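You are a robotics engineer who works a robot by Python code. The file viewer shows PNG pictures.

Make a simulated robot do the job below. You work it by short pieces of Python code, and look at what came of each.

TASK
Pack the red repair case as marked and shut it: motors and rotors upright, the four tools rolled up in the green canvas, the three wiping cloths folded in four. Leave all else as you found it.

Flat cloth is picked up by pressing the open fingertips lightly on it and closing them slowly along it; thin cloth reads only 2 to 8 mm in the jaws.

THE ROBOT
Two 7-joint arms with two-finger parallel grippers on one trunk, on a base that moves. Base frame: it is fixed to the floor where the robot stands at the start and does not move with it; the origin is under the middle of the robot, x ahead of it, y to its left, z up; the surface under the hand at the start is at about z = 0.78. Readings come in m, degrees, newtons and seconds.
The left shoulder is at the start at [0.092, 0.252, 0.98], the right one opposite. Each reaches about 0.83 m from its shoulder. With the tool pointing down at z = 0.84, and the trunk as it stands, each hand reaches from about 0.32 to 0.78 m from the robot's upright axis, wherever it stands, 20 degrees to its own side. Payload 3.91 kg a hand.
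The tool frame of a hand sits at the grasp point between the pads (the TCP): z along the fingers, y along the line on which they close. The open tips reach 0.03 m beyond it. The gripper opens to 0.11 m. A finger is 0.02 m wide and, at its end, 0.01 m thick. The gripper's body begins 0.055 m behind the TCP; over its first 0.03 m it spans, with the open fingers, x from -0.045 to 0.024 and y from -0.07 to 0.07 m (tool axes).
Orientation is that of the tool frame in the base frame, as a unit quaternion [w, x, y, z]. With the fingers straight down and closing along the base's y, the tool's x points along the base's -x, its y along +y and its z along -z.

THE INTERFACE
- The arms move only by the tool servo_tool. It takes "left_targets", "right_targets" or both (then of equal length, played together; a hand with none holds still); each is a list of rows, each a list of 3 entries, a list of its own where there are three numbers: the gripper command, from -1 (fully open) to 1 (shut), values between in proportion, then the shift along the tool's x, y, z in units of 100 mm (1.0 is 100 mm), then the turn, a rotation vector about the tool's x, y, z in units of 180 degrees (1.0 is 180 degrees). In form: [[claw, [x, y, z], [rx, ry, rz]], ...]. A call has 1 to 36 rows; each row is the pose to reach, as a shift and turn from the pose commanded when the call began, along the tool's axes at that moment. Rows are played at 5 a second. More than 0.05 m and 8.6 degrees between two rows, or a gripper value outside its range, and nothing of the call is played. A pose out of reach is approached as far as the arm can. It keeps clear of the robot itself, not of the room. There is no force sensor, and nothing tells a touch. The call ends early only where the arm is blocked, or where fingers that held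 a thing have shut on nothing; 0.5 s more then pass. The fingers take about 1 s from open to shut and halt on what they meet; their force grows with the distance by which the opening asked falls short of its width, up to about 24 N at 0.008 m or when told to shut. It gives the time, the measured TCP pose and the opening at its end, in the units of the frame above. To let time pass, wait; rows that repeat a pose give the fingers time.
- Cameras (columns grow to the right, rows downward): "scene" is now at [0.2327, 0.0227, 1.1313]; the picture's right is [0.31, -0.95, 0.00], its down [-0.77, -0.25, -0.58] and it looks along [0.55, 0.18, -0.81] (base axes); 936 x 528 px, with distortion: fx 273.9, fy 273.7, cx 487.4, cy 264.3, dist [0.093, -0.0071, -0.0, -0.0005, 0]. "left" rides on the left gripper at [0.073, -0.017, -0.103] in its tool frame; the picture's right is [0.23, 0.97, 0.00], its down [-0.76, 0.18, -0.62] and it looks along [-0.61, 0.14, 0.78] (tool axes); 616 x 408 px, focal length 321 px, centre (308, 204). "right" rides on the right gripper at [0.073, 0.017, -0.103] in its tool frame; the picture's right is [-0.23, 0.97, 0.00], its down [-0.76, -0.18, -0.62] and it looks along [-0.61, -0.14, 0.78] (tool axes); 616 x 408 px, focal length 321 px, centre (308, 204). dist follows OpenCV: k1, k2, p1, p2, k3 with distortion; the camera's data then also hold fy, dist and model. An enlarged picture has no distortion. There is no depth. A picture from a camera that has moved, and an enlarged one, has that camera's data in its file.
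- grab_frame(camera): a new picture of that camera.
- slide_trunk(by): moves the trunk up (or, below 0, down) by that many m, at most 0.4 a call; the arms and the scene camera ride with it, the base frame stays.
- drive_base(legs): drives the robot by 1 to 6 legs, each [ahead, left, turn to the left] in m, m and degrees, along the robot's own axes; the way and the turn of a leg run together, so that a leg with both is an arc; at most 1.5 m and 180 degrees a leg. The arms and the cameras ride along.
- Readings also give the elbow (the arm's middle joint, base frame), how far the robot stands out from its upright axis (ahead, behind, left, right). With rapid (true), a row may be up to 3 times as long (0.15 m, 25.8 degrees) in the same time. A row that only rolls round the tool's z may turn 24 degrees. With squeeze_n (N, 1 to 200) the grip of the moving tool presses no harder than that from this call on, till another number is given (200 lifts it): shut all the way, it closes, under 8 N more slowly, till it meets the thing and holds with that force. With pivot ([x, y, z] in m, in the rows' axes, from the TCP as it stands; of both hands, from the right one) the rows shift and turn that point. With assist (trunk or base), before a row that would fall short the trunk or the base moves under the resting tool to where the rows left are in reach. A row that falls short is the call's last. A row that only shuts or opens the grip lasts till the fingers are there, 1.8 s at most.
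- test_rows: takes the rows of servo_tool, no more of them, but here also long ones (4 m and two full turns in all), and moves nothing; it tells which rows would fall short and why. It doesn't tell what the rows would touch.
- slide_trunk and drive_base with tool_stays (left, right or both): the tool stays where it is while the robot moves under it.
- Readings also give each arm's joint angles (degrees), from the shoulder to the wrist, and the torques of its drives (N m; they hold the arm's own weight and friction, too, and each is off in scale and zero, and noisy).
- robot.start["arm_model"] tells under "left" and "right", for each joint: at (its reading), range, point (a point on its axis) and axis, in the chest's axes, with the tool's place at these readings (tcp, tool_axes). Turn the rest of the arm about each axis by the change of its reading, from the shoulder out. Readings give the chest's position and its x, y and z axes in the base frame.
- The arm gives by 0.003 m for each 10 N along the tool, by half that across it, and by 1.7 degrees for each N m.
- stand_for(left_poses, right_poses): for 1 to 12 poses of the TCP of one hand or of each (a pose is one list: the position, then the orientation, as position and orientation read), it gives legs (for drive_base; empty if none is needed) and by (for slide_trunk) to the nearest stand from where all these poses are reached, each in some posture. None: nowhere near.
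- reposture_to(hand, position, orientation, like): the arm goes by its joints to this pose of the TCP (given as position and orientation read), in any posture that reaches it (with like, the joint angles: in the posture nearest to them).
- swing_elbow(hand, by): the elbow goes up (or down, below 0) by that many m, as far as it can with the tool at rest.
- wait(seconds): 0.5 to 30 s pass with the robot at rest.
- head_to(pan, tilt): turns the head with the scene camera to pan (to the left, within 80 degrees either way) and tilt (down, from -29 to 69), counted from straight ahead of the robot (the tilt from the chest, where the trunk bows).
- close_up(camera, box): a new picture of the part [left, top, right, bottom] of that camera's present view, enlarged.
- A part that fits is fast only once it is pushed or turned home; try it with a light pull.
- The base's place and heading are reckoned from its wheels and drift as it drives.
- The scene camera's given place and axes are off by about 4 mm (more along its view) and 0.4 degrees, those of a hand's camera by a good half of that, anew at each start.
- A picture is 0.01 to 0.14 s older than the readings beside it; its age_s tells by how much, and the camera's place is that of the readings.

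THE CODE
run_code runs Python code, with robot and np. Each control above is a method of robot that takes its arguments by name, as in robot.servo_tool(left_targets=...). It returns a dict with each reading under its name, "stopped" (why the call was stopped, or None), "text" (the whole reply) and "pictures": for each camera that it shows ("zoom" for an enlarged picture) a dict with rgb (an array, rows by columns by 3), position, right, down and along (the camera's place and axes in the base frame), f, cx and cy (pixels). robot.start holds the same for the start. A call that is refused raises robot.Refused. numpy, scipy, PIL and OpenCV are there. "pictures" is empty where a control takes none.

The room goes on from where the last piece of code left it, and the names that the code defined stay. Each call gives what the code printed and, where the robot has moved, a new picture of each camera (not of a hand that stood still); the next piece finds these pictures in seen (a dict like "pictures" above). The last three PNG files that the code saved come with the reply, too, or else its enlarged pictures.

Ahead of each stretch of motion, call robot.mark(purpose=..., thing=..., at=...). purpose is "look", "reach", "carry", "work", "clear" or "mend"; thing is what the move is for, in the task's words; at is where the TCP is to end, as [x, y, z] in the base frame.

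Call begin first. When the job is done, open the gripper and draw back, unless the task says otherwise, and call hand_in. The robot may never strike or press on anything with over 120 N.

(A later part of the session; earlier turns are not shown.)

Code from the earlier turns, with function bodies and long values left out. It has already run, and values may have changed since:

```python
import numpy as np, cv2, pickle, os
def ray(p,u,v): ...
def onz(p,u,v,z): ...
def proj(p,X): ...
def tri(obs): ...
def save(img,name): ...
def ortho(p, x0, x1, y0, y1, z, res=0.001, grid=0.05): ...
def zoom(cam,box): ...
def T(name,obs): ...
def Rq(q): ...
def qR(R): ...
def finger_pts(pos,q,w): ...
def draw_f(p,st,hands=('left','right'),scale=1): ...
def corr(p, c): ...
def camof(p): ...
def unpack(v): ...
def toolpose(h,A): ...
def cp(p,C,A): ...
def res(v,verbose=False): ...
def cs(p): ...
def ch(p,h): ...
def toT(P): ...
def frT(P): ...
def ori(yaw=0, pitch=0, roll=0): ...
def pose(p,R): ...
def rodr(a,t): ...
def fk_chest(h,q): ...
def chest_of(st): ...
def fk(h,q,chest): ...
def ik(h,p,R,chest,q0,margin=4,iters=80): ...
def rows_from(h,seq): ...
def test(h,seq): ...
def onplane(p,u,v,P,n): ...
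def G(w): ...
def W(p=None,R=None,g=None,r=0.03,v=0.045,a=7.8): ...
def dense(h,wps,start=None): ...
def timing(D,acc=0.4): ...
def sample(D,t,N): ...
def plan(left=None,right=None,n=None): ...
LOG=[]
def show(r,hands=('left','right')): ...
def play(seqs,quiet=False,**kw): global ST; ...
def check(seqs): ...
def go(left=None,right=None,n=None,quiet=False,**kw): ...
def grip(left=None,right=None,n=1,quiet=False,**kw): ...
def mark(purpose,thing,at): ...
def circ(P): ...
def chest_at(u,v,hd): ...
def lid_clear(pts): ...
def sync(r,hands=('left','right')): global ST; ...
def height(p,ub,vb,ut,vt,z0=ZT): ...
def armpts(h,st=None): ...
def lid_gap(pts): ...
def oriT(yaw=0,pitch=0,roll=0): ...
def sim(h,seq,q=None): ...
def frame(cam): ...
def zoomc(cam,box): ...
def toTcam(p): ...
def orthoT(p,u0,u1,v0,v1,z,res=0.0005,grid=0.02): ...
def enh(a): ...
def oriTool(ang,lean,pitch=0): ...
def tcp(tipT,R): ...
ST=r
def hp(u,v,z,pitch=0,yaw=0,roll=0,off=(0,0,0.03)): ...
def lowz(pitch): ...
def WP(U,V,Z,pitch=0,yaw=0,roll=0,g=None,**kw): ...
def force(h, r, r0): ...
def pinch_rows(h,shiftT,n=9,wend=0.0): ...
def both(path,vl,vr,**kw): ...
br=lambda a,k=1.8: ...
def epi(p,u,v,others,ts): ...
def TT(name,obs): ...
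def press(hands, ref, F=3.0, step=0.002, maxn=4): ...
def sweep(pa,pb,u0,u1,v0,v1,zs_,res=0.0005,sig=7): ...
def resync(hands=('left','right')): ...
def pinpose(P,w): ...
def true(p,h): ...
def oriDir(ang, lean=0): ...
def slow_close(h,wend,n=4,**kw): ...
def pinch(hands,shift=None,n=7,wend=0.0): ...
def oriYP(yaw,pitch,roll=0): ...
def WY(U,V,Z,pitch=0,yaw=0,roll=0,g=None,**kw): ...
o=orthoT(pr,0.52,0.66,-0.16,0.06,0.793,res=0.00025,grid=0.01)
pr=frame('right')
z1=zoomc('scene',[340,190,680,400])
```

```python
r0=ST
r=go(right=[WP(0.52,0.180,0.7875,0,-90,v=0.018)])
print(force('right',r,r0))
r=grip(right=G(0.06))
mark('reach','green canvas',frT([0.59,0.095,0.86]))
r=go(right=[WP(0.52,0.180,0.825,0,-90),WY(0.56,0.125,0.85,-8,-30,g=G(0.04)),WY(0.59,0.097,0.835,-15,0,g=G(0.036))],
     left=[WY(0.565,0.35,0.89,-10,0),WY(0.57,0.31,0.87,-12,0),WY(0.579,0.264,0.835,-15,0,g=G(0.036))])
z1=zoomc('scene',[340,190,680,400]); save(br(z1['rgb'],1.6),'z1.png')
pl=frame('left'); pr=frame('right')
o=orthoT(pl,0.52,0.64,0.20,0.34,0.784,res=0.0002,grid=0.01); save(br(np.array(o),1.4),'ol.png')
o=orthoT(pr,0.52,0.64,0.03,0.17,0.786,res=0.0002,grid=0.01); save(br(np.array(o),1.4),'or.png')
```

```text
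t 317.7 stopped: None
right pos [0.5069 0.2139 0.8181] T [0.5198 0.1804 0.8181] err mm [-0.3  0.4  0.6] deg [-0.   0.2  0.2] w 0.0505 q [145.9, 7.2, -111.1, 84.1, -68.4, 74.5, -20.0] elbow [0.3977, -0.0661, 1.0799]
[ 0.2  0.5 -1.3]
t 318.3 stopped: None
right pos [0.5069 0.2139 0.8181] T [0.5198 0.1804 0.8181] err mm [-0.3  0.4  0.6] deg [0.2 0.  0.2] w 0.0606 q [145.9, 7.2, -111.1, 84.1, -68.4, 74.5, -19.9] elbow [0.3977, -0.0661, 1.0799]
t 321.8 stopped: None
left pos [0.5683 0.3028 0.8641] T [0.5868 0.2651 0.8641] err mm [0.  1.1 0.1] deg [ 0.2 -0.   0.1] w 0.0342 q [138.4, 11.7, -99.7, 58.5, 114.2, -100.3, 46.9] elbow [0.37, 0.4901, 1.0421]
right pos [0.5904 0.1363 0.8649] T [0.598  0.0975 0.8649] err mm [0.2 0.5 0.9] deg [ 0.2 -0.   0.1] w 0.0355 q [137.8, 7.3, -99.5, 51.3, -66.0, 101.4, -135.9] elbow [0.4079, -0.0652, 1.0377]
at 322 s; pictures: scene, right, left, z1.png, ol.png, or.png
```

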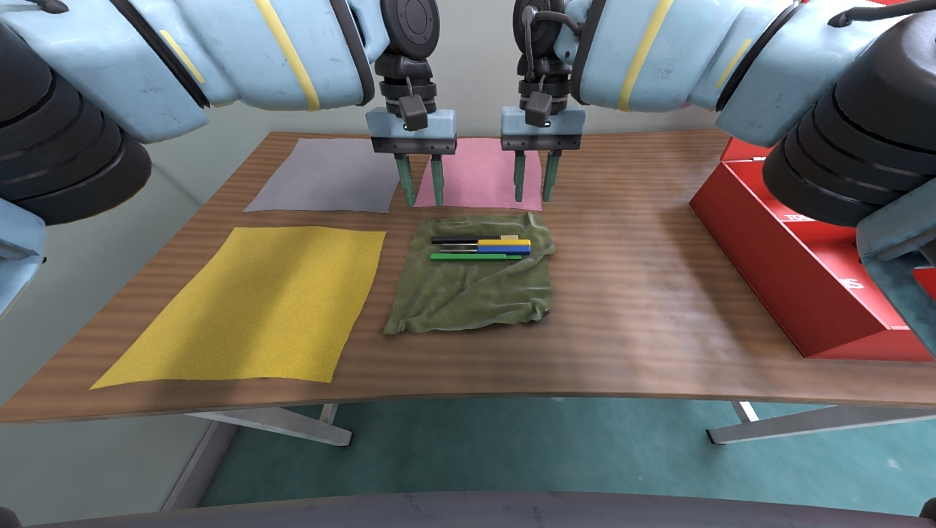

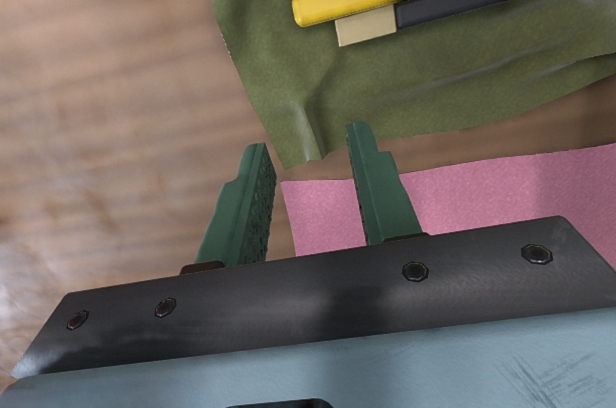

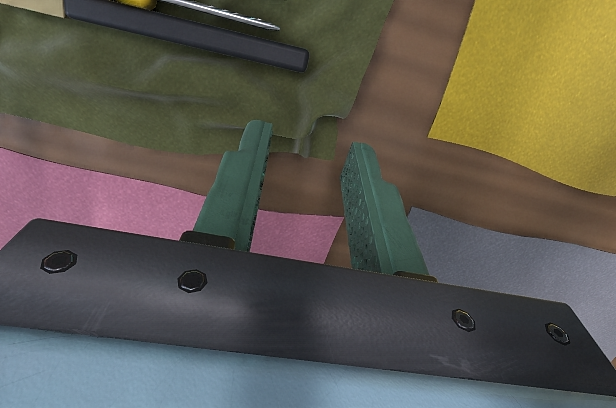

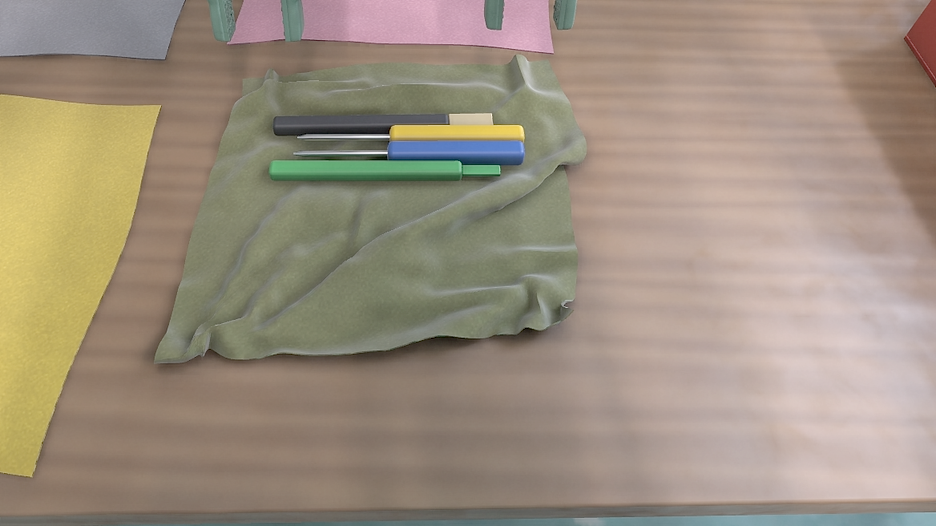

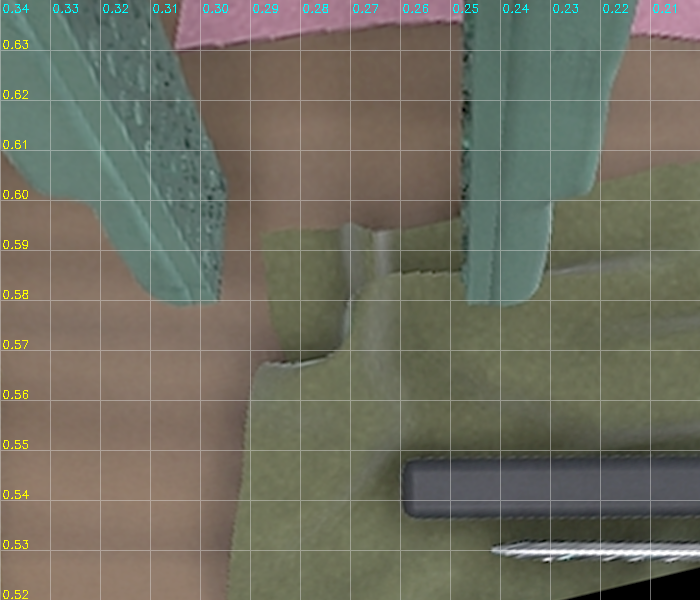

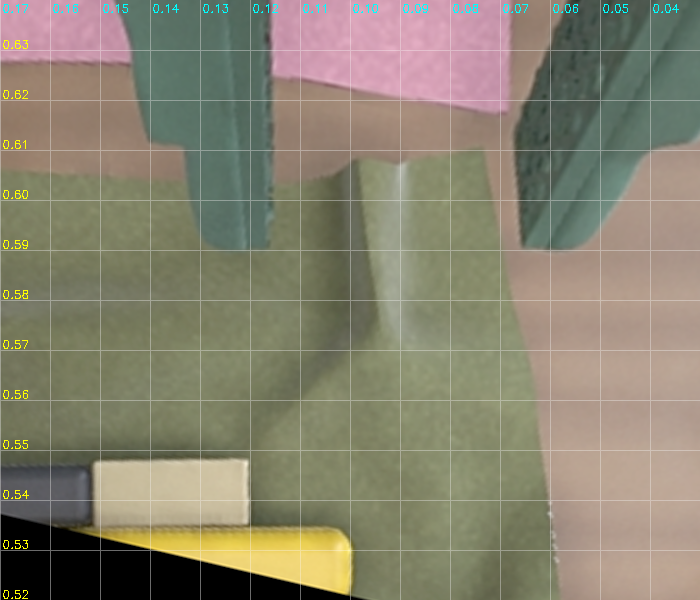

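```python
def tipinfo(r,h):
    R=Rq(r[h+'_orientation']); p=toT(np.array(r[h+'_position'])+R.apply([0,0,0.03])); z=toT(R.apply([0,0,1])); y=toT(R.apply([0,1,0]))
    return '(%.3f %.3f %.3f) p%4.0f y%4.0f w%.4f'%(*p,np.degrees(np.arctan2(z[0],-z[2])),np.degrees(np.arctan2(-y[0],y[1])),r[h+'_gripper_width'])
for r_ in LOG:
    if 140<r_['t']<262: print(r_['t'],'L',tipinfo(r_,'left'),' R',tipinfo(r_,'right'))
```

```text
140.6 L (0.519 0.460 0.900) p  -0 y  -0 w0.0340  R (0.489 0.153 0.790) p   0 y -90 w0.0386
143.8 L (0.519 0.460 0.900) p  -0 y  -0 w0.0340  R (0.495 -0.000 0.925) p  10 y -90 w0.0388
147.0 L (0.519 0.459 0.900) p  -0 y  -0 w0.0340  R (0.510 0.115 0.850) p  -0 y -90 w0.0998
152.4 L (0.565 0.102 0.860) p -12 y  -0 w0.0591  R (0.565 -0.073 0.860) p -12 y   0 w0.0376
154.8 L (0.548 0.111 0.789) p -12 y   0 w0.0511  R (0.551 -0.070 0.791) p -12 y   0 w0.0467
155.4 L (0.548 0.110 0.786) p -12 y   0 w0.0511  R (0.551 -0.070 0.787) p -12 y   0 w0.0467
155.8 L (0.548 0.111 0.783) p -12 y   0 w0.0509  R (0.551 -0.070 0.787) p -12 y   0 w0.0467
156.2 L (0.548 0.110 0.783) p -12 y   0 w0.0509  R (0.551 -0.070 0.787) p -12 y   0 w0.0467
164.2 L (0.548 0.108 0.783) p -12 y  -0 w0.0021  R (0.551 -0.070 0.787) p -12 y   0 w0.0021
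167.3 L (0.520 0.106 0.851) p  -0 y  -0 w0.0023  R (0.520 -0.068 0.850) p   0 y  -0 w0.0021
169.0 L (0.540 0.117 0.792) p  -0 y  -0 w0.0023  R (0.535 -0.057 0.805) p  -6 y  -0 w0.0021
171.0 L (0.530 0.114 0.845) p  -0 y  -0 w0.0222  R (0.535 -0.057 0.805) p  -6 y  -0 w0.0021
177.2 L (0.523 0.095 0.789) p  -0 y  -0 w0.0013  R (0.535 -0.057 0.805) p  -6 y  -0 w0.0021
177.9 L (0.523 0.096 0.787) p  -0 y  -0 w0.0013  R (0.534 -0.057 0.805) p  -6 y  -0 w0.0021
184.1 L (0.522 0.078 0.790) p  -0 y   0 w0.0388  R (0.535 -0.057 0.805) p  -6 y  -0 w0.0021
185.6 L (0.523 0.072 0.792) p  -0 y   0 w0.0509  R (0.535 -0.057 0.805) p  -6 y  -0 w0.0021
187.7 L (0.556 0.097 0.831) p -10 y   0 w0.0412  R (0.537 -0.071 0.810) p  -6 y  -0 w0.0021
194.1 L (0.546 0.085 0.785) p   6 y  -0 w0.0323  R (0.537 -0.070 0.810) p  -6 y  -0 w0.0021
194.7 L (0.546 0.085 0.783) p   6 y  -0 w0.0323  R (0.537 -0.070 0.810) p  -6 y  -0 w0.0021
195.2 L (0.546 0.085 0.783) p   6 y  -0 w0.0321  R (0.537 -0.070 0.810) p  -6 y  -0 w0.0021
198.8 L (0.545 0.087 0.783) p   6 y  -0 w0.0017  R (0.536 -0.069 0.810) p  -6 y  -0 w0.0021
200.8 L (0.535 0.094 0.846) p  -0 y  -0 w0.0017  R (0.527 -0.067 0.851) p   0 y   0 w0.0023
206.7 L (0.495 0.090 0.895) p   5 y   0 w0.0017  R (0.490 -0.065 0.876) p   5 y   0 w0.0021
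208.4 L (0.480 0.090 0.916) p   8 y  -0 w0.0017  R (0.480 -0.067 0.915) p   8 y   0 w0.0021
211.7 L (0.384 0.090 0.798) p  12 y   0 w0.0017  R (0.377 -0.065 0.799) p  12 y  -0 w0.0021
214.5 L (0.385 0.090 0.798) p  12 y   0 w0.0017  R (0.470 -0.120 0.885) p  -0 y -40 w0.0403
216.5 L (0.385 0.089 0.797) p  12 y   0 w0.0017  R (0.477 -0.108 0.790) p  -5 y -53 w0.0276
217.8 L (0.385 0.089 0.797) p  12 y   0 w0.0017  R (0.478 -0.108 0.790) p  -5 y -53 w0.0123
220.7 L (0.385 0.089 0.798) p  12 y   0 w0.0017  R (0.628 -0.075 0.787) p  -0 y -90 w0.0123
221.2 L (0.385 0.089 0.798) p  12 y   0 w0.0017  R (0.628 -0.075 0.787) p  -0 y -90 w0.0222
223.4 L (0.385 0.089 0.798) p  12 y   0 w0.0017  R (0.480 -0.085 0.850) p   0 y -58 w0.0253
225.0 L (0.385 0.089 0.798) p  12 y   0 w0.0017  R (0.472 -0.080 0.787) p  -1 y -61 w0.0154
225.8 L (0.385 0.089 0.798) p  12 y   0 w0.0017  R (0.472 -0.080 0.787) p  -1 y -62 w0.0072
228.8 L (0.385 0.089 0.798) p  12 y   0 w0.0017  R (0.552 -0.105 0.808) p   0 y -90 w0.0070
231.0 L (0.410 0.188 0.800) p  10 y  -0 w0.0017  R (0.552 -0.130 0.809) p   0 y -90 w0.0070
232.5 L (0.410 0.254 0.799) p  10 y  -0 w0.0017  R (0.552 -0.130 0.809) p   0 y -90 w0.0070
234.3 L (0.410 0.254 0.799) p  10 y  -0 w0.0017  R (0.552 -0.105 0.788) p   0 y -90 w0.0070
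234.9 L (0.410 0.254 0.799) p  10 y  -0 w0.0017  R (0.552 -0.106 0.787) p   0 y -90 w0.0181
237.5 L (0.410 0.254 0.799) p  10 y  -0 w0.0017  R (0.535 0.019 0.865) p  -0 y -50 w0.0312
239.5 L (0.410 0.254 0.799) p  10 y  -0 w0.0017  R (0.520 0.060 0.787) p  -0 y -53 w0.0241
240.4 L (0.410 0.254 0.799) p  10 y  -0 w0.0017  R (0.520 0.061 0.787) p  -0 y -53 w0.0129
242.9 L (0.410 0.253 0.800) p  10 y   0 w0.0017  R (0.556 0.007 0.809) p  -0 y -53 w0.0129
246.7 L (0.410 0.254 0.800) p  10 y   0 w0.0015  R (0.584 -0.035 0.813) p  -0 y -53 w0.0129
249.4 L (0.410 0.253 0.800) p  10 y   0 w0.0015  R (0.602 -0.114 0.806) p  -0 y -90 w0.0129
250.5 L (0.410 0.253 0.800) p  10 y   0 w0.0015  R (0.606 -0.113 0.788) p  -0 y -90 w0.0129
251.2 L (0.410 0.253 0.800) p  10 y   0 w0.0015  R (0.606 -0.113 0.787) p  -0 y -90 w0.0181
254.1 L (0.410 0.254 0.800) p  10 y   0 w0.0015  R (0.530 0.050 0.875) p  -0 y -30 w0.0490
257.5 L (0.410 0.254 0.800) p  10 y   0 w0.0015  R (0.457 0.082 0.786) p  -0 y-109 w0.0300
258.1 L (0.410 0.254 0.800) p  10 y   0 w0.0015  R (0.457 0.083 0.785) p  -0 y-109 w0.0300
258.6 L (0.410 0.254 0.800) p  10 y   0 w0.0015  R (0.457 0.083 0.784) p  -0 y-109 w0.0300
at 322 s; pictures: none, as the robot has not moved
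```

```python
for r_ in LOG:
    if 75<r_['t']<141: print(r_['t'],'L',tipinfo(r_,'left'),' R',tipinfo(r_,'right'))
```

```text
78.1 L (0.563 0.476 0.981) p   0 y   4 w0.1100  R (0.833 -0.155 0.825) p   1 y -87 w0.0293
79.3 L (0.563 0.476 0.981) p   0 y   4 w0.1100  R (0.838 -0.172 0.789) p   8 y -87 w0.0262
80.2 L (0.562 0.476 0.981) p   0 y   4 w0.1100  R (0.838 -0.173 0.789) p   8 y -87 w0.0110
81.4 L (0.562 0.476 0.981) p   0 y   4 w0.1100  R (0.824 -0.117 0.789) p   2 y -93 w0.0110
82.2 L (0.562 0.476 0.981) p   0 y   4 w0.1100  R (0.824 -0.117 0.789) p   2 y -93 w0.0161
83.6 L (0.562 0.476 0.981) p   0 y   4 w0.1100  R (0.811 -0.135 0.813) p   2 y -93 w0.0553
84.4 L (0.563 0.476 0.981) p   0 y   4 w0.1100  R (0.810 -0.135 0.789) p  -0 y -92 w0.0553
91.6 L (0.562 0.476 0.981) p   0 y   4 w0.1100  R (0.810 -0.135 0.790) p   0 y -91 w0.0234
94.9 L (0.563 0.475 0.981) p  -0 y   4 w0.1100  R (0.492 0.150 0.818) p  -0 y -90 w0.0234
98.5 L (0.563 0.476 0.981) p   0 y   4 w0.1100  R (0.495 0.150 0.805) p  -0 y -90 w0.0234
99.2 L (0.562 0.476 0.981) p   0 y   4 w0.1100  R (0.495 0.150 0.806) p  -0 y -90 w0.0344
101.7 L (0.563 0.476 0.981) p   0 y   4 w0.1100  R (0.550 0.060 0.870) p   0 y -45 w0.0344
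107.6 L (0.567 0.262 0.803) p -15 y   0 w0.0357  R (0.567 0.063 0.803) p -15 y   0 w0.0344
108.8 L (0.570 0.254 0.786) p -15 y   0 w0.0357  R (0.567 0.065 0.788) p -15 y   0 w0.0344
109.3 L (0.570 0.254 0.785) p -15 y   0 w0.0357  R (0.567 0.065 0.788) p -15 y   0 w0.0344
111.5 L (0.570 0.239 0.784) p -15 y  -0 w0.0061  R (0.568 0.080 0.788) p -15 y   0 w0.0070
114.0 L (0.496 0.240 0.830) p  35 y  -0 w0.0061  R (0.495 0.080 0.834) p  35 y  -0 w0.0070
116.1 L (0.475 0.244 0.820) p  60 y  -0 w0.0061  R (0.473 0.076 0.823) p  60 y   0 w0.0070
117.3 L (0.455 0.244 0.810) p  50 y  -0 w0.0061  R (0.459 0.075 0.816) p  50 y   0 w0.0070
120.3 L (0.410 0.289 0.845) p  25 y  -0 w0.0352  R (0.409 0.035 0.845) p  25 y   0 w0.0350
121.8 L (0.340 0.261 0.804) p  15 y   0 w0.0352  R (0.341 0.068 0.803) p  15 y   0 w0.0350
123.0 L (0.344 0.262 0.785) p  15 y   0 w0.0352  R (0.344 0.066 0.786) p  15 y   0 w0.0350
123.4 L (0.344 0.262 0.784) p  15 y   0 w0.0352  R (0.344 0.066 0.786) p  15 y   0 w0.0350
125.9 L (0.343 0.247 0.784) p  15 y  -0 w0.0021  R (0.344 0.081 0.786) p  15 y  -0 w0.0019
129.0 L (0.509 0.248 0.857) p -35 y   0 w0.0021  R (0.509 0.082 0.860) p -35 y  -0 w0.0021
130.5 L (0.529 0.246 0.810) p -42 y  -0 w0.0021  R (0.530 0.083 0.812) p -42 y  -0 w0.0019
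133.0 L (0.560 0.329 0.870) p  -8 y  -0 w0.0340  R (0.555 0.040 0.870) p  -8 y   0 w0.0338
136.2 L (0.519 0.460 0.900) p  -0 y  -0 w0.0340  R (0.483 0.153 0.841) p   0 y -90 w0.0840
137.6 L (0.519 0.459 0.900) p  -0 y  -0 w0.0340  R (0.489 0.153 0.788) p   0 y -90 w0.0840
140.6 L (0.519 0.460 0.900) p  -0 y  -0 w0.0340  R (0.489 0.153 0.790) p   0 y -90 w0.0386
at 322 s; pictures: none, as the robot has not moved
```

```python
r0=go(left=[WY(0.582,0.266,0.803,-15,0,g=G(0.026)),WY(0.582,0.266,0.7905,-15,0,v=0.02)],right=[WY(0.593,0.096,0.803,-15,0,g=G(0.026)),WY(0.593,0.096,0.7925,-15,0,v=0.02)])
r=go(left=[WY(0.582,0.266,0.7838,-15,0,v=0.02)],right=[WY(0.593,0.096,0.7862,-15,0,v=0.02)])
for h in('left','right'): print(h,force(h,r,r0))
mark('work','green canvas',frT([0.50,0.262,0.84]))
r=pinch(['left','right'],{'left':[0,-0.006,0.0003],'right':[0,0.006,0.0003]},n=5,wend=0.001)
z1=zoomc('scene',[380,180,620,315]); save(br(z1['rgb'],1.6),'z1.png')
```

```text
t 322.8 stopped: None
left pos [0.5709 0.3046 0.8199] T [0.5896 0.2667 0.8199] err mm [-0.3  0.7  0.4] deg [ 0.2 -0.   0.1] w 0.0272 q [134.9, 11.9, -101.9, 59.0, 112.7, -95.9, 46.1] elbow [0.3731, 0.4909, 1.0221]
right pos [0.5933 0.1355 0.8221] T [0.6009 0.0965 0.8221] err mm [0.1 0.5 0.6] deg [ 0.2 -0.   0.1] w 0.0268 q [133.8, 7.5, -100.6, 51.7, -68.1, 97.7, -136.5] elbow [0.4111, -0.0661, 1.017]
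t 324.0 stopped: None
left pos [0.5705 0.3055 0.8136] T [0.5892 0.2676 0.8136] err mm [-0.7  1.6  0.8] deg [ 0.  -0.2  0.1] w 0.0256 q [134.3, 12.2, -101.9, 59.4, 112.3, -95.3, 46.1] elbow [0.373, 0.493, 1.0179]
right pos [0.593  0.1359 0.8164] T [0.6006 0.0969 0.8164] err mm [-0.2  0.9  1.2] deg [ 0.2 -0.   0.1] w 0.0238 q [133.3, 7.6, -100.7, 51.8, -68.4, 97.2, -136.5] elbow [0.4111, -0.0659, 1.0131]
left [-0.5 -0.4 -1.5]
right [ 0.6  0.2 -1.9]
t 325.6 stopped: None
left pos [0.5709 0.2986 0.8137] T [0.5892 0.2607 0.8137] err mm [-0.6  0.7  0.6] deg [-0.2 -0.2  0.1] w 0.0023 q [134.1, 11.4, -101.6, 58.9, 112.2, -95.2, 46.4] elbow [0.3741, 0.488, 1.017]
right pos [0.5926 0.1418 0.8168] T [0.6006 0.1028 0.8168] err mm [-0.2  0.8  1.3] deg [ 0.3 -0.  -0.1] w 0.0021 q [133.3, 6.7, -100.6, 51.2, -68.4, 97.2, -136.1] elbow [0.4112, -0.061, 1.0128]
at 326 s; pictures: scene, right, left, z1.png
```

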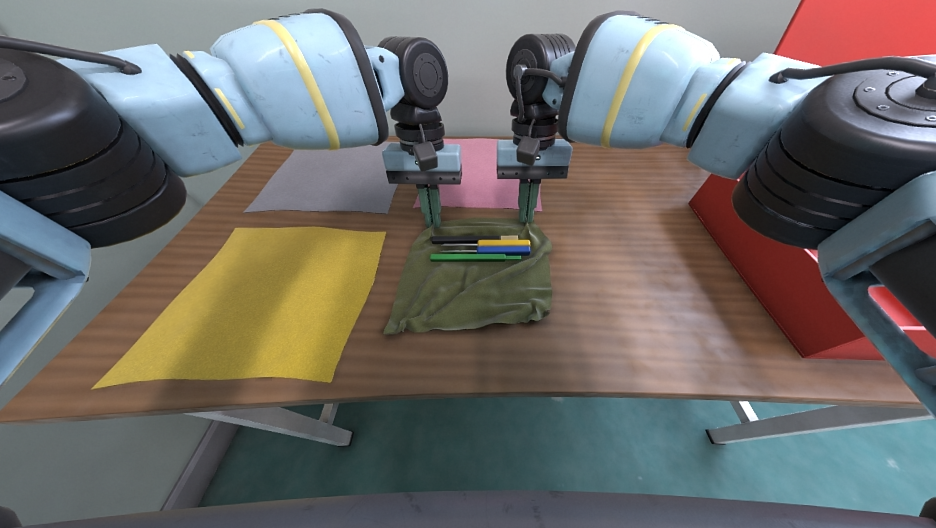

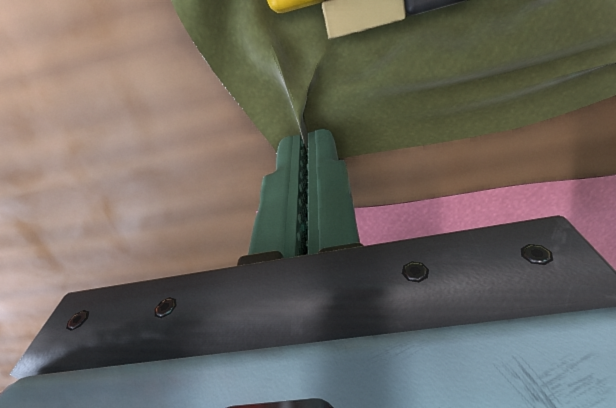

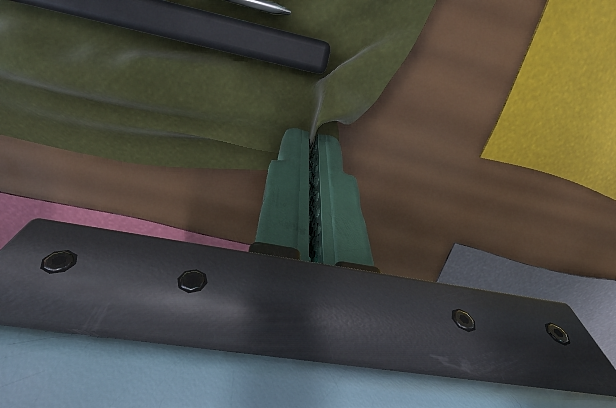

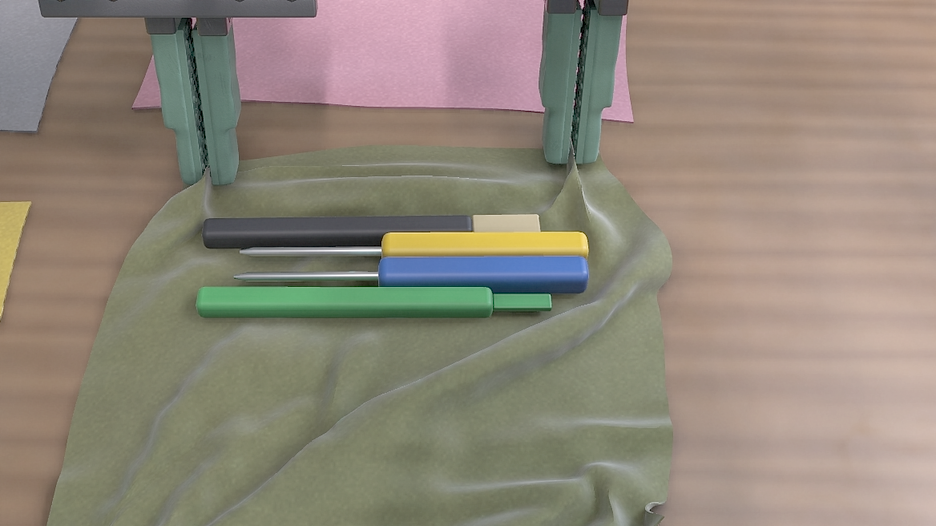

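```python
path=[(0.583,0.815,-8),(0.556,0.836,12),(0.526,0.832,36),(0.503,0.82,57)]
r=go(left=[WY(u-(0.003 if i==0 else 0),0.260+0.001*i,z-0.003,pt,0,v=0.025) for i,(u,z,pt) in enumerate(path)],right=[WY(u+(0.005 if i==0 else 0),0.102-0.001*i,z,pt,0,v=0.025) for i,(u,z,pt) in enumerate(path)])
z1=zoomc('scene',[360,190,620,350]); save(br(z1['rgb'],1.6),'z1.png')
```

```text
t 328.5 stopped: None
left pos [0.4592 0.2944 0.8334] T [0.4774 0.2638 0.8334] err mm [-0.5  0.8  0.1] deg [-0.   0.2 -0.1] w 0.0023 q [147.9, 23.1, -118.5, 136.2, 37.1, -88.8, 122.6] elbow [0.34, 0.5559, 1.0789]
right pos [0.4707 0.1307 0.8365] T [0.4782 0.0997 0.8365] err mm [0.3 0.7 0.2] deg [ 0.1 -0.1  0.2] w 0.0021 q [148.7, 19.9, -118.0, 134.5, -141.3, 88.8, -56.2] elbow [0.3891, -0.1409, 1.0849]
at 328 s; pictures: scene, right, left, z1.png
```

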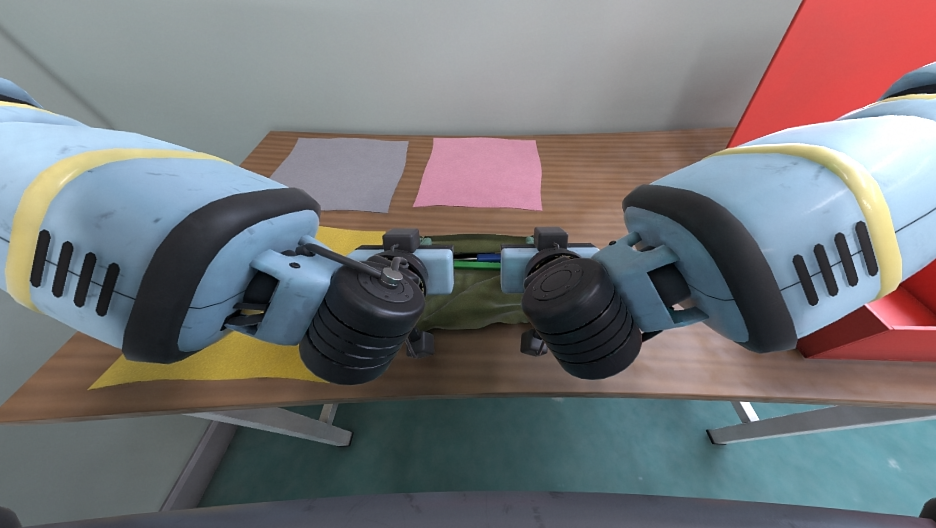

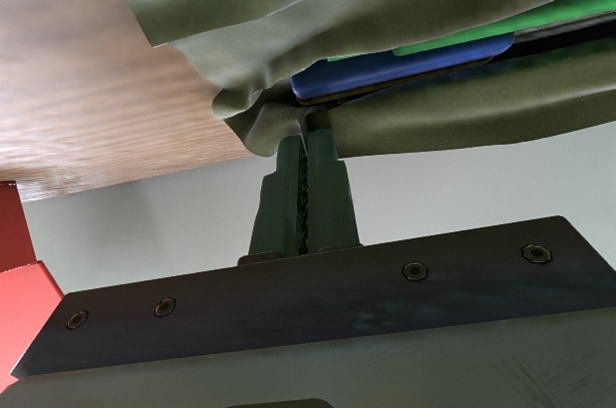

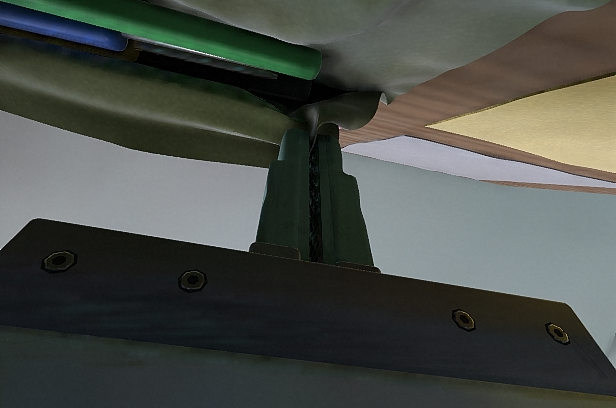

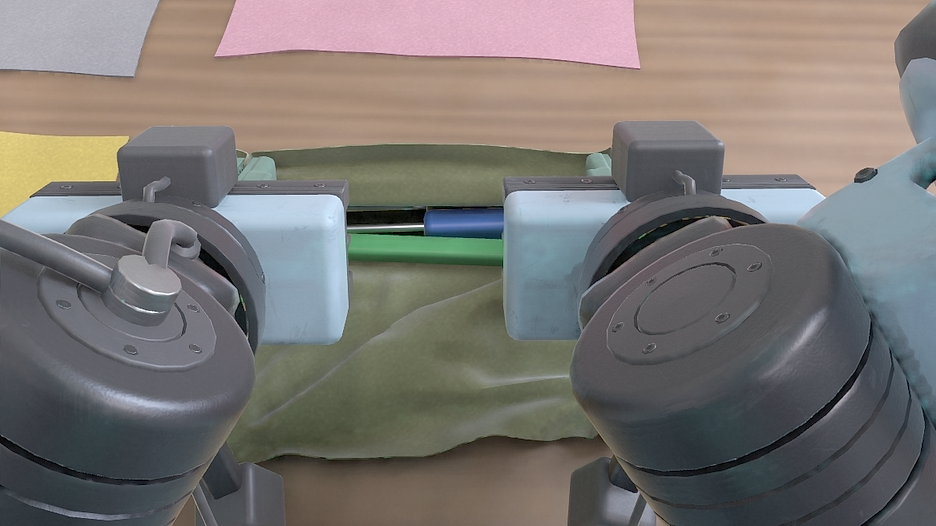

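```python
r0=ST
r=go(left=[WY(0.486,0.263,0.810,52,0,v=0.02)],right=[WY(0.487,0.099,0.814,52,0,v=0.02)])
for h in('left','right'): print(h,force(h,r,r0))
z1=zoomc('scene',[360,190,620,350]); save(br(z1['rgb'],1.6),'z1.png')
pl=frame('left'); pr=frame('right'); save(br(pl['rgb'],2),'l.png'); save(br(pr['rgb'],2),'r.png')
```

```text
t 329.6 stopped: None
left pos [0.4444 0.2933 0.8281] T [0.4626 0.2637 0.8281] err mm [ 0.2  0.7 -0.4] deg [-0.1 -0.  -0.2] w 0.0023 q [147.5, 23.9, -116.4, 137.3, 42.1, -87.8, 121.4] elbow [0.339, 0.5599, 1.0782]
right pos [0.4558 0.13   0.8329] T [0.4633 0.1    0.8329] err mm [-0.1  1.   0.4] deg [ 0.1 -0.2 -0.1] w 0.0021 q [148.7, 20.6, -115.8, 135.5, -135.7, 87.8, -57.2] elbow [0.388, -0.1439, 1.086]
left [-0.2 -0.   0.1]
right [ 0.7  0.  -0.3]
at 330 s; pictures: scene, right, left, z1.png, l.png, r.png
```

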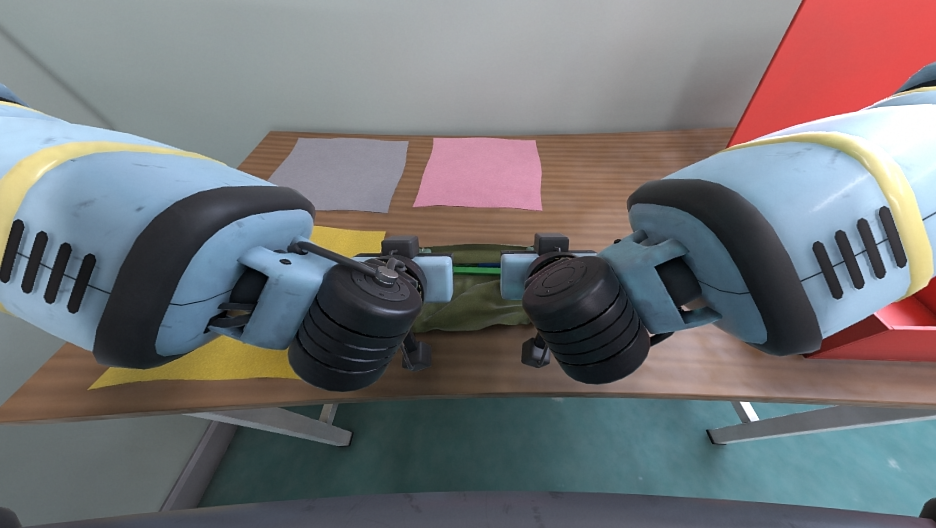

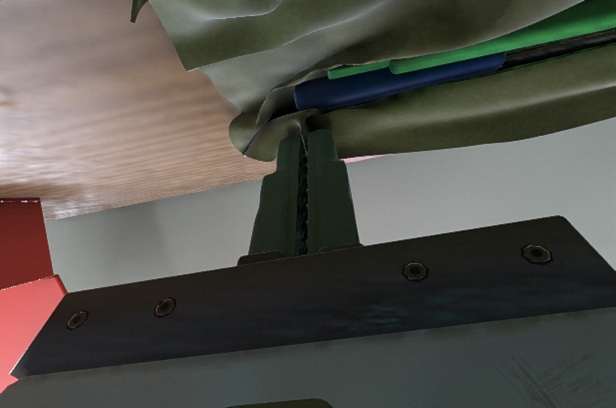

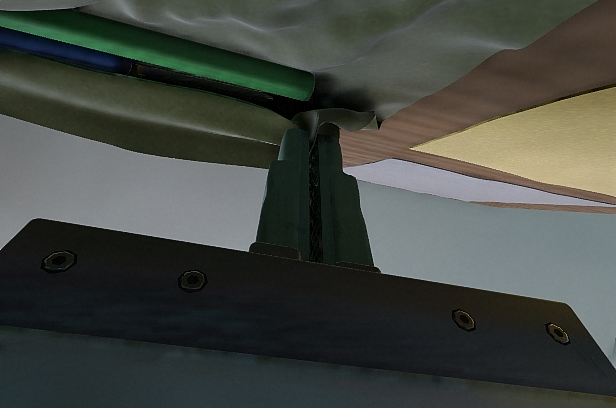

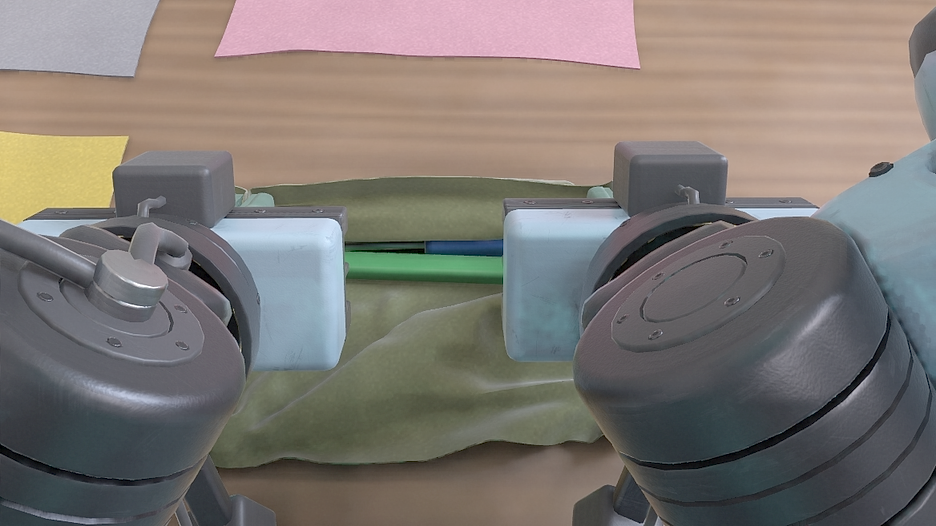

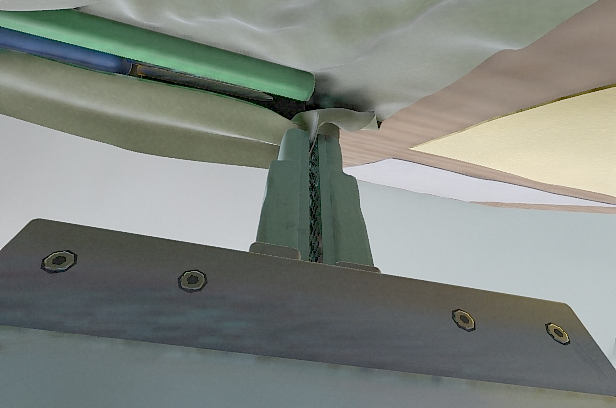

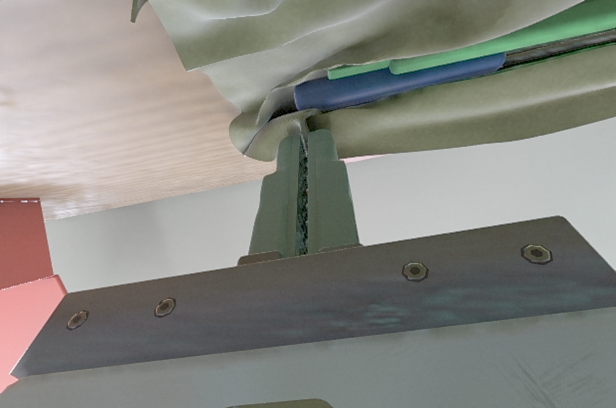

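```python
mark('reach','green canvas',frT([0.39,0.277,0.86]))
r=go(left=[WY(0.483,0.274,0.812,52,0,g=G(0.03),v=0.008,r=0.002),WY(0.455,0.295,0.828,40,0,g=G(0.036)),WY(0.40,0.285,0.838,20,0),WY(0.388,0.279,0.83,15,0)],
     right=[WY(0.484,0.088,0.816,52,0,g=G(0.03),v=0.008,r=0.002),WY(0.456,0.066,0.83,40,0,g=G(0.036)),WY(0.41,0.09,0.84,20,0),WY(0.402,0.105,0.832,15,0)])
z1=zoomc('scene',[340,190,640,390]); save(br(z1['rgb'],1.6),'z1.png')
pl=frame('left'); pr=frame('right')
o=orthoT(pl,0.33,0.45,0.21,0.35,0.784,res=0.0002,grid=0.01); save(br(np.array(o),1.4),'ol.png')
o=orthoT(pr,0.34,0.46,0.04,0.18,0.786,res=0.0002,grid=0.01); save(br(np.array(o),1.4),'or.png')
```

```text
t 331.8 stopped: None
left pos [0.3606 0.3037 0.8586] T [0.3796 0.2795 0.8586] err mm [-0.6  0.5 -0.4] deg [ 0.1 -0.1 -0. ] w 0.0353 q [148.6, 33.4, -98.2, 135.0, 90.9, -82.9, 101.2] elbow [0.3111, 0.606, 1.0859]
right pos [0.3861 0.1307 0.8618] T [0.3938 0.1052 0.8618] err mm [-0.4  0.2  0.8] deg [ 0.3 -0.1  0.1] w 0.0352 q [148.7, 26.5, -98.2, 128.6, -88.4, 81.9, -78.5] elbow [0.3762, -0.1759, 1.0931]
at 332 s; pictures: scene, right, left, z1.png, ol.png, or.png
```

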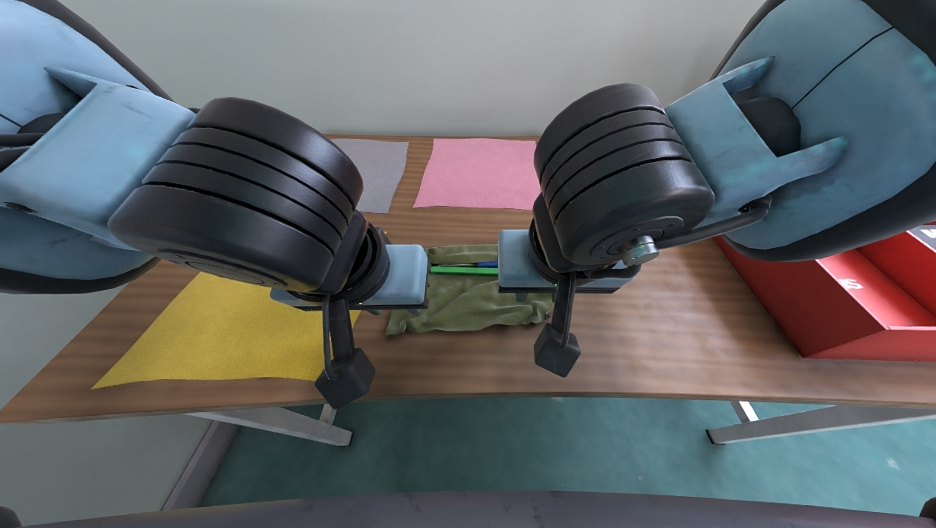

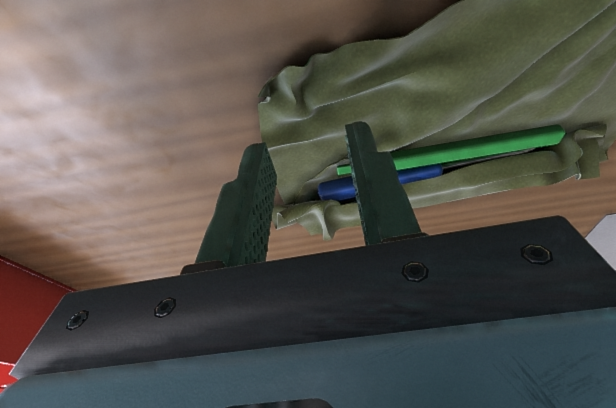

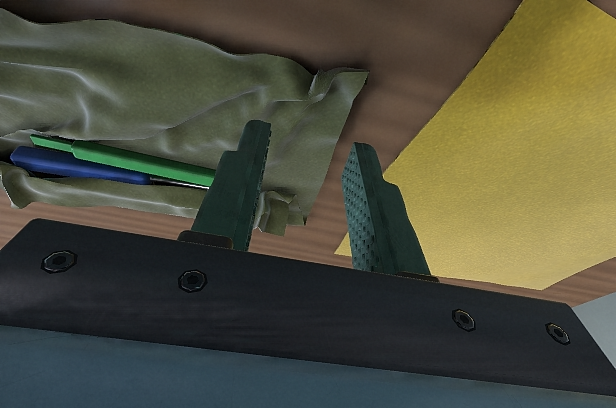

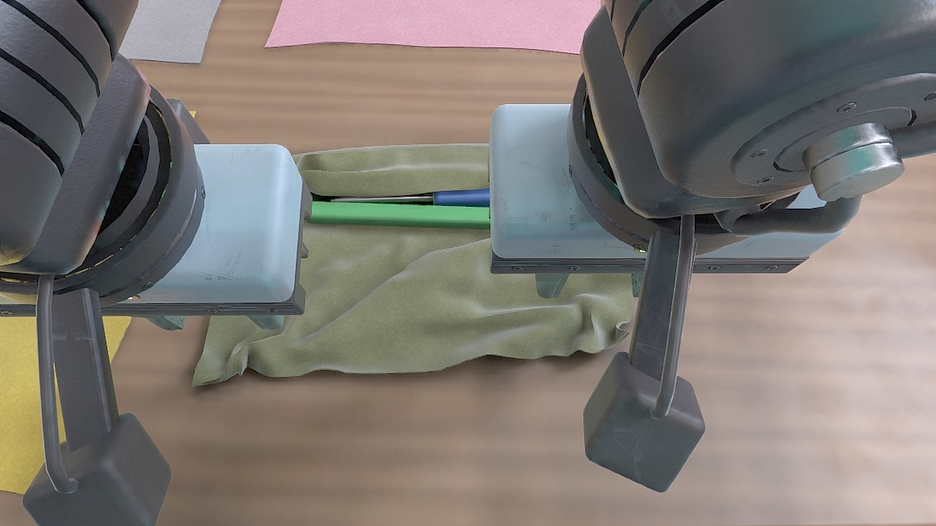

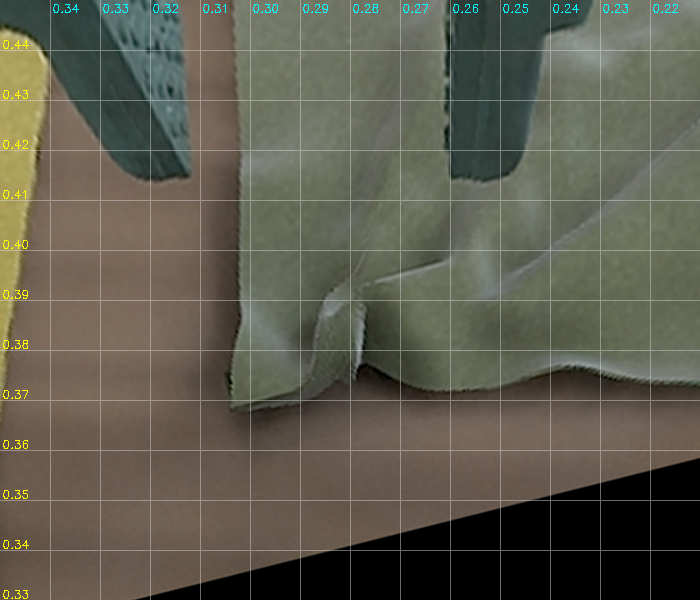

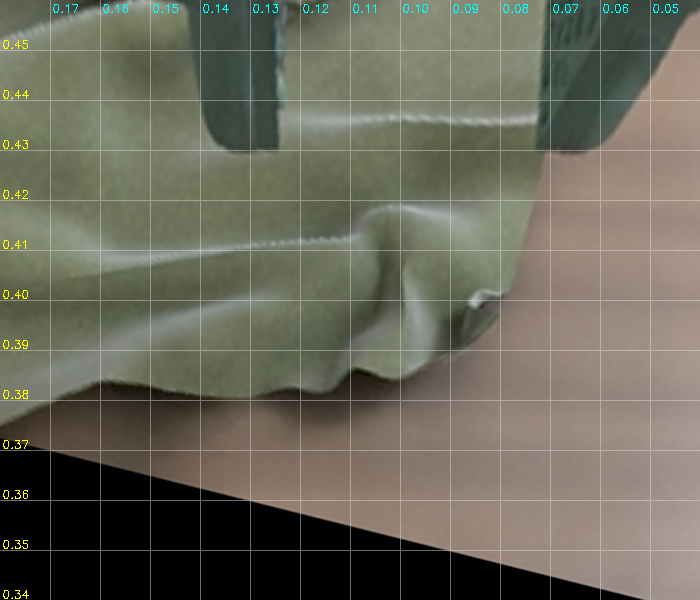

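```python
z2=zoomc('right',[260,120,440,240]); save(br(z2['rgb'],2.0),'z2.png')
z3=zoomc('right',[436,90,616,210]); save(br(z3['rgb'],2.0),'z3.png')
z1=zoomc('scene',[415,232,515,288]); save(br(z1['rgb'],1.8),'z1.png')
```

```text
at 332 s; pictures: z2.png, z3.png, z1.png
```

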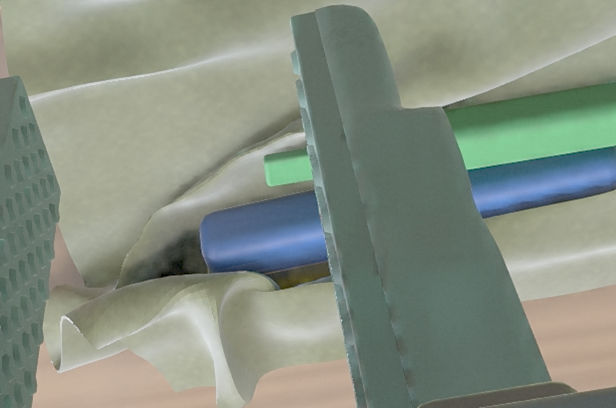

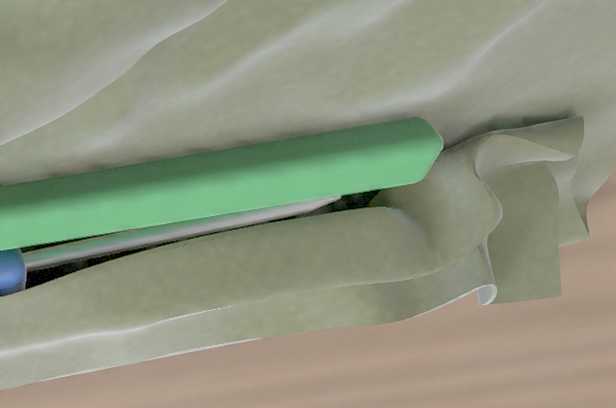

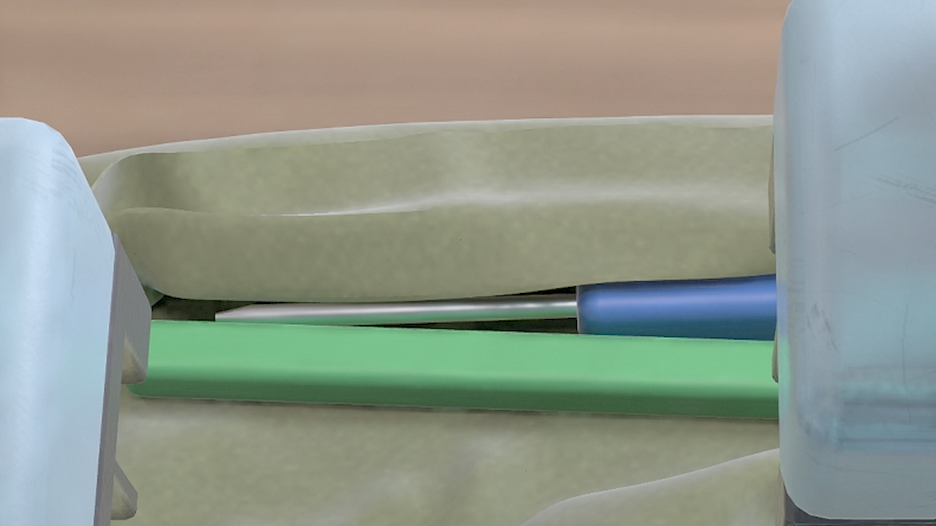

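```python
def uzline(p,x,y):
    o,d=ray(p,x,y); return toT(o),toT(d)
def uz(a,b):
    (o1,d1),(o2,d2)=a,b
    t=np.linalg.solve(np.array([[d1[0],-d2[0]],[d1[2],-d2[2]]]),[o2[0]-o1[0],o2[2]-o1[2]])
    return np.round(o1+d1*t[0],4),np.round((o2+d2*t[1])[1],3)
for nm,a,b in [('edge',(430,130),(100,372)),('ridge',(400,208),(100,333)),('front',(400,297),(100,268)),('green top near',(400,365),(100,200))]:
    print(nm,uz(uzline(z1,*a),uzline(z3,*b)))
pl=frame('left'); save(br(zoomc('left',[0,130,200,262])['rgb'],2),'z2.png'); save(br(zoomc('left',[180,140,360,260])['rgb'],2),'z3.png')
```

```text
edge (array([0.5205, 0.2126, 0.796 ]), np.float64(0.206))
ridge (array([0.499 , 0.2164, 0.8003]), np.float64(0.201))
front (array([0.4841, 0.216 , 0.7947]), np.float64(0.201))
green top near (array([0.4816, 0.2172, 0.7787]), np.float64(0.206))
at 332 s; pictures: z2.png, z3.png
```

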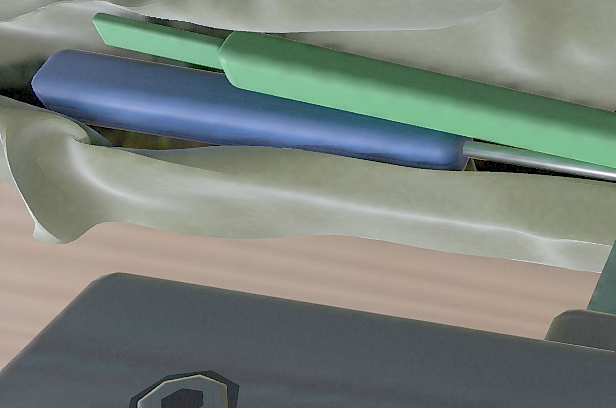

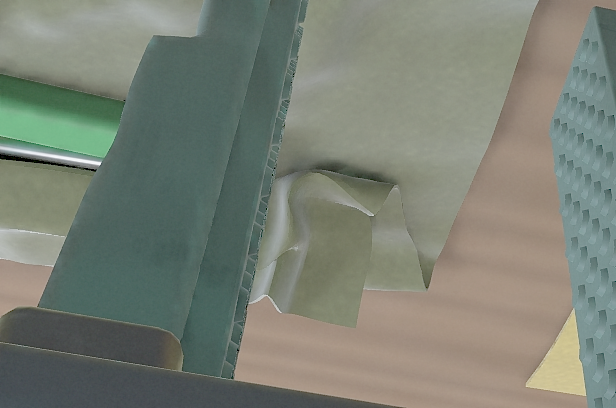

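```python
for nm,px,z in [('green near bottom',(400,407),0.7845),('green far top',(400,326),0.7935),('green R near bottom',(760,418),0.7845),('blue far',(700,280),0.798),('front fold',(400,297),0.80),('ridge',(400,208),0.805),('edge',(430,130),0.80),('edge',(430,130),0.81),('back',(430,120),0.795)]:
    print(nm,z,toT(onz(z1,*px,z)))
pr=frame('right')
o=orthoT(pr,0.44,0.56,0.04,0.32,0.795,res=0.0003,grid=0.01); save(br(np.array(o),1.8),'or.png')
o=orthoT(true(pl,'left'),0.44,0.56,0.04,0.32,0.795,res=0.0003,grid=0.01); save(br(np.array(o),1.8),'ol.png')
```

```text
green near bottom 0.7845 [0.4686 0.2159 0.7845]
green far top 0.7935 [0.4789 0.2158 0.7935]
green R near bottom 0.7845 [0.4659 0.1553 0.7845]
blue far 0.798 [0.4848 0.1653 0.798 ]
front fold 0.8 [0.48   0.2153 0.8   ]
ridge 0.805 [0.4951 0.2157 0.805 ]
edge 0.8 [0.517  0.2122 0.8   ]
edge 0.81 [0.5082 0.211  0.81  ]
back 0.795 [0.5238 0.2129 0.795 ]
at 332 s; pictures: or.png, ol.png
```

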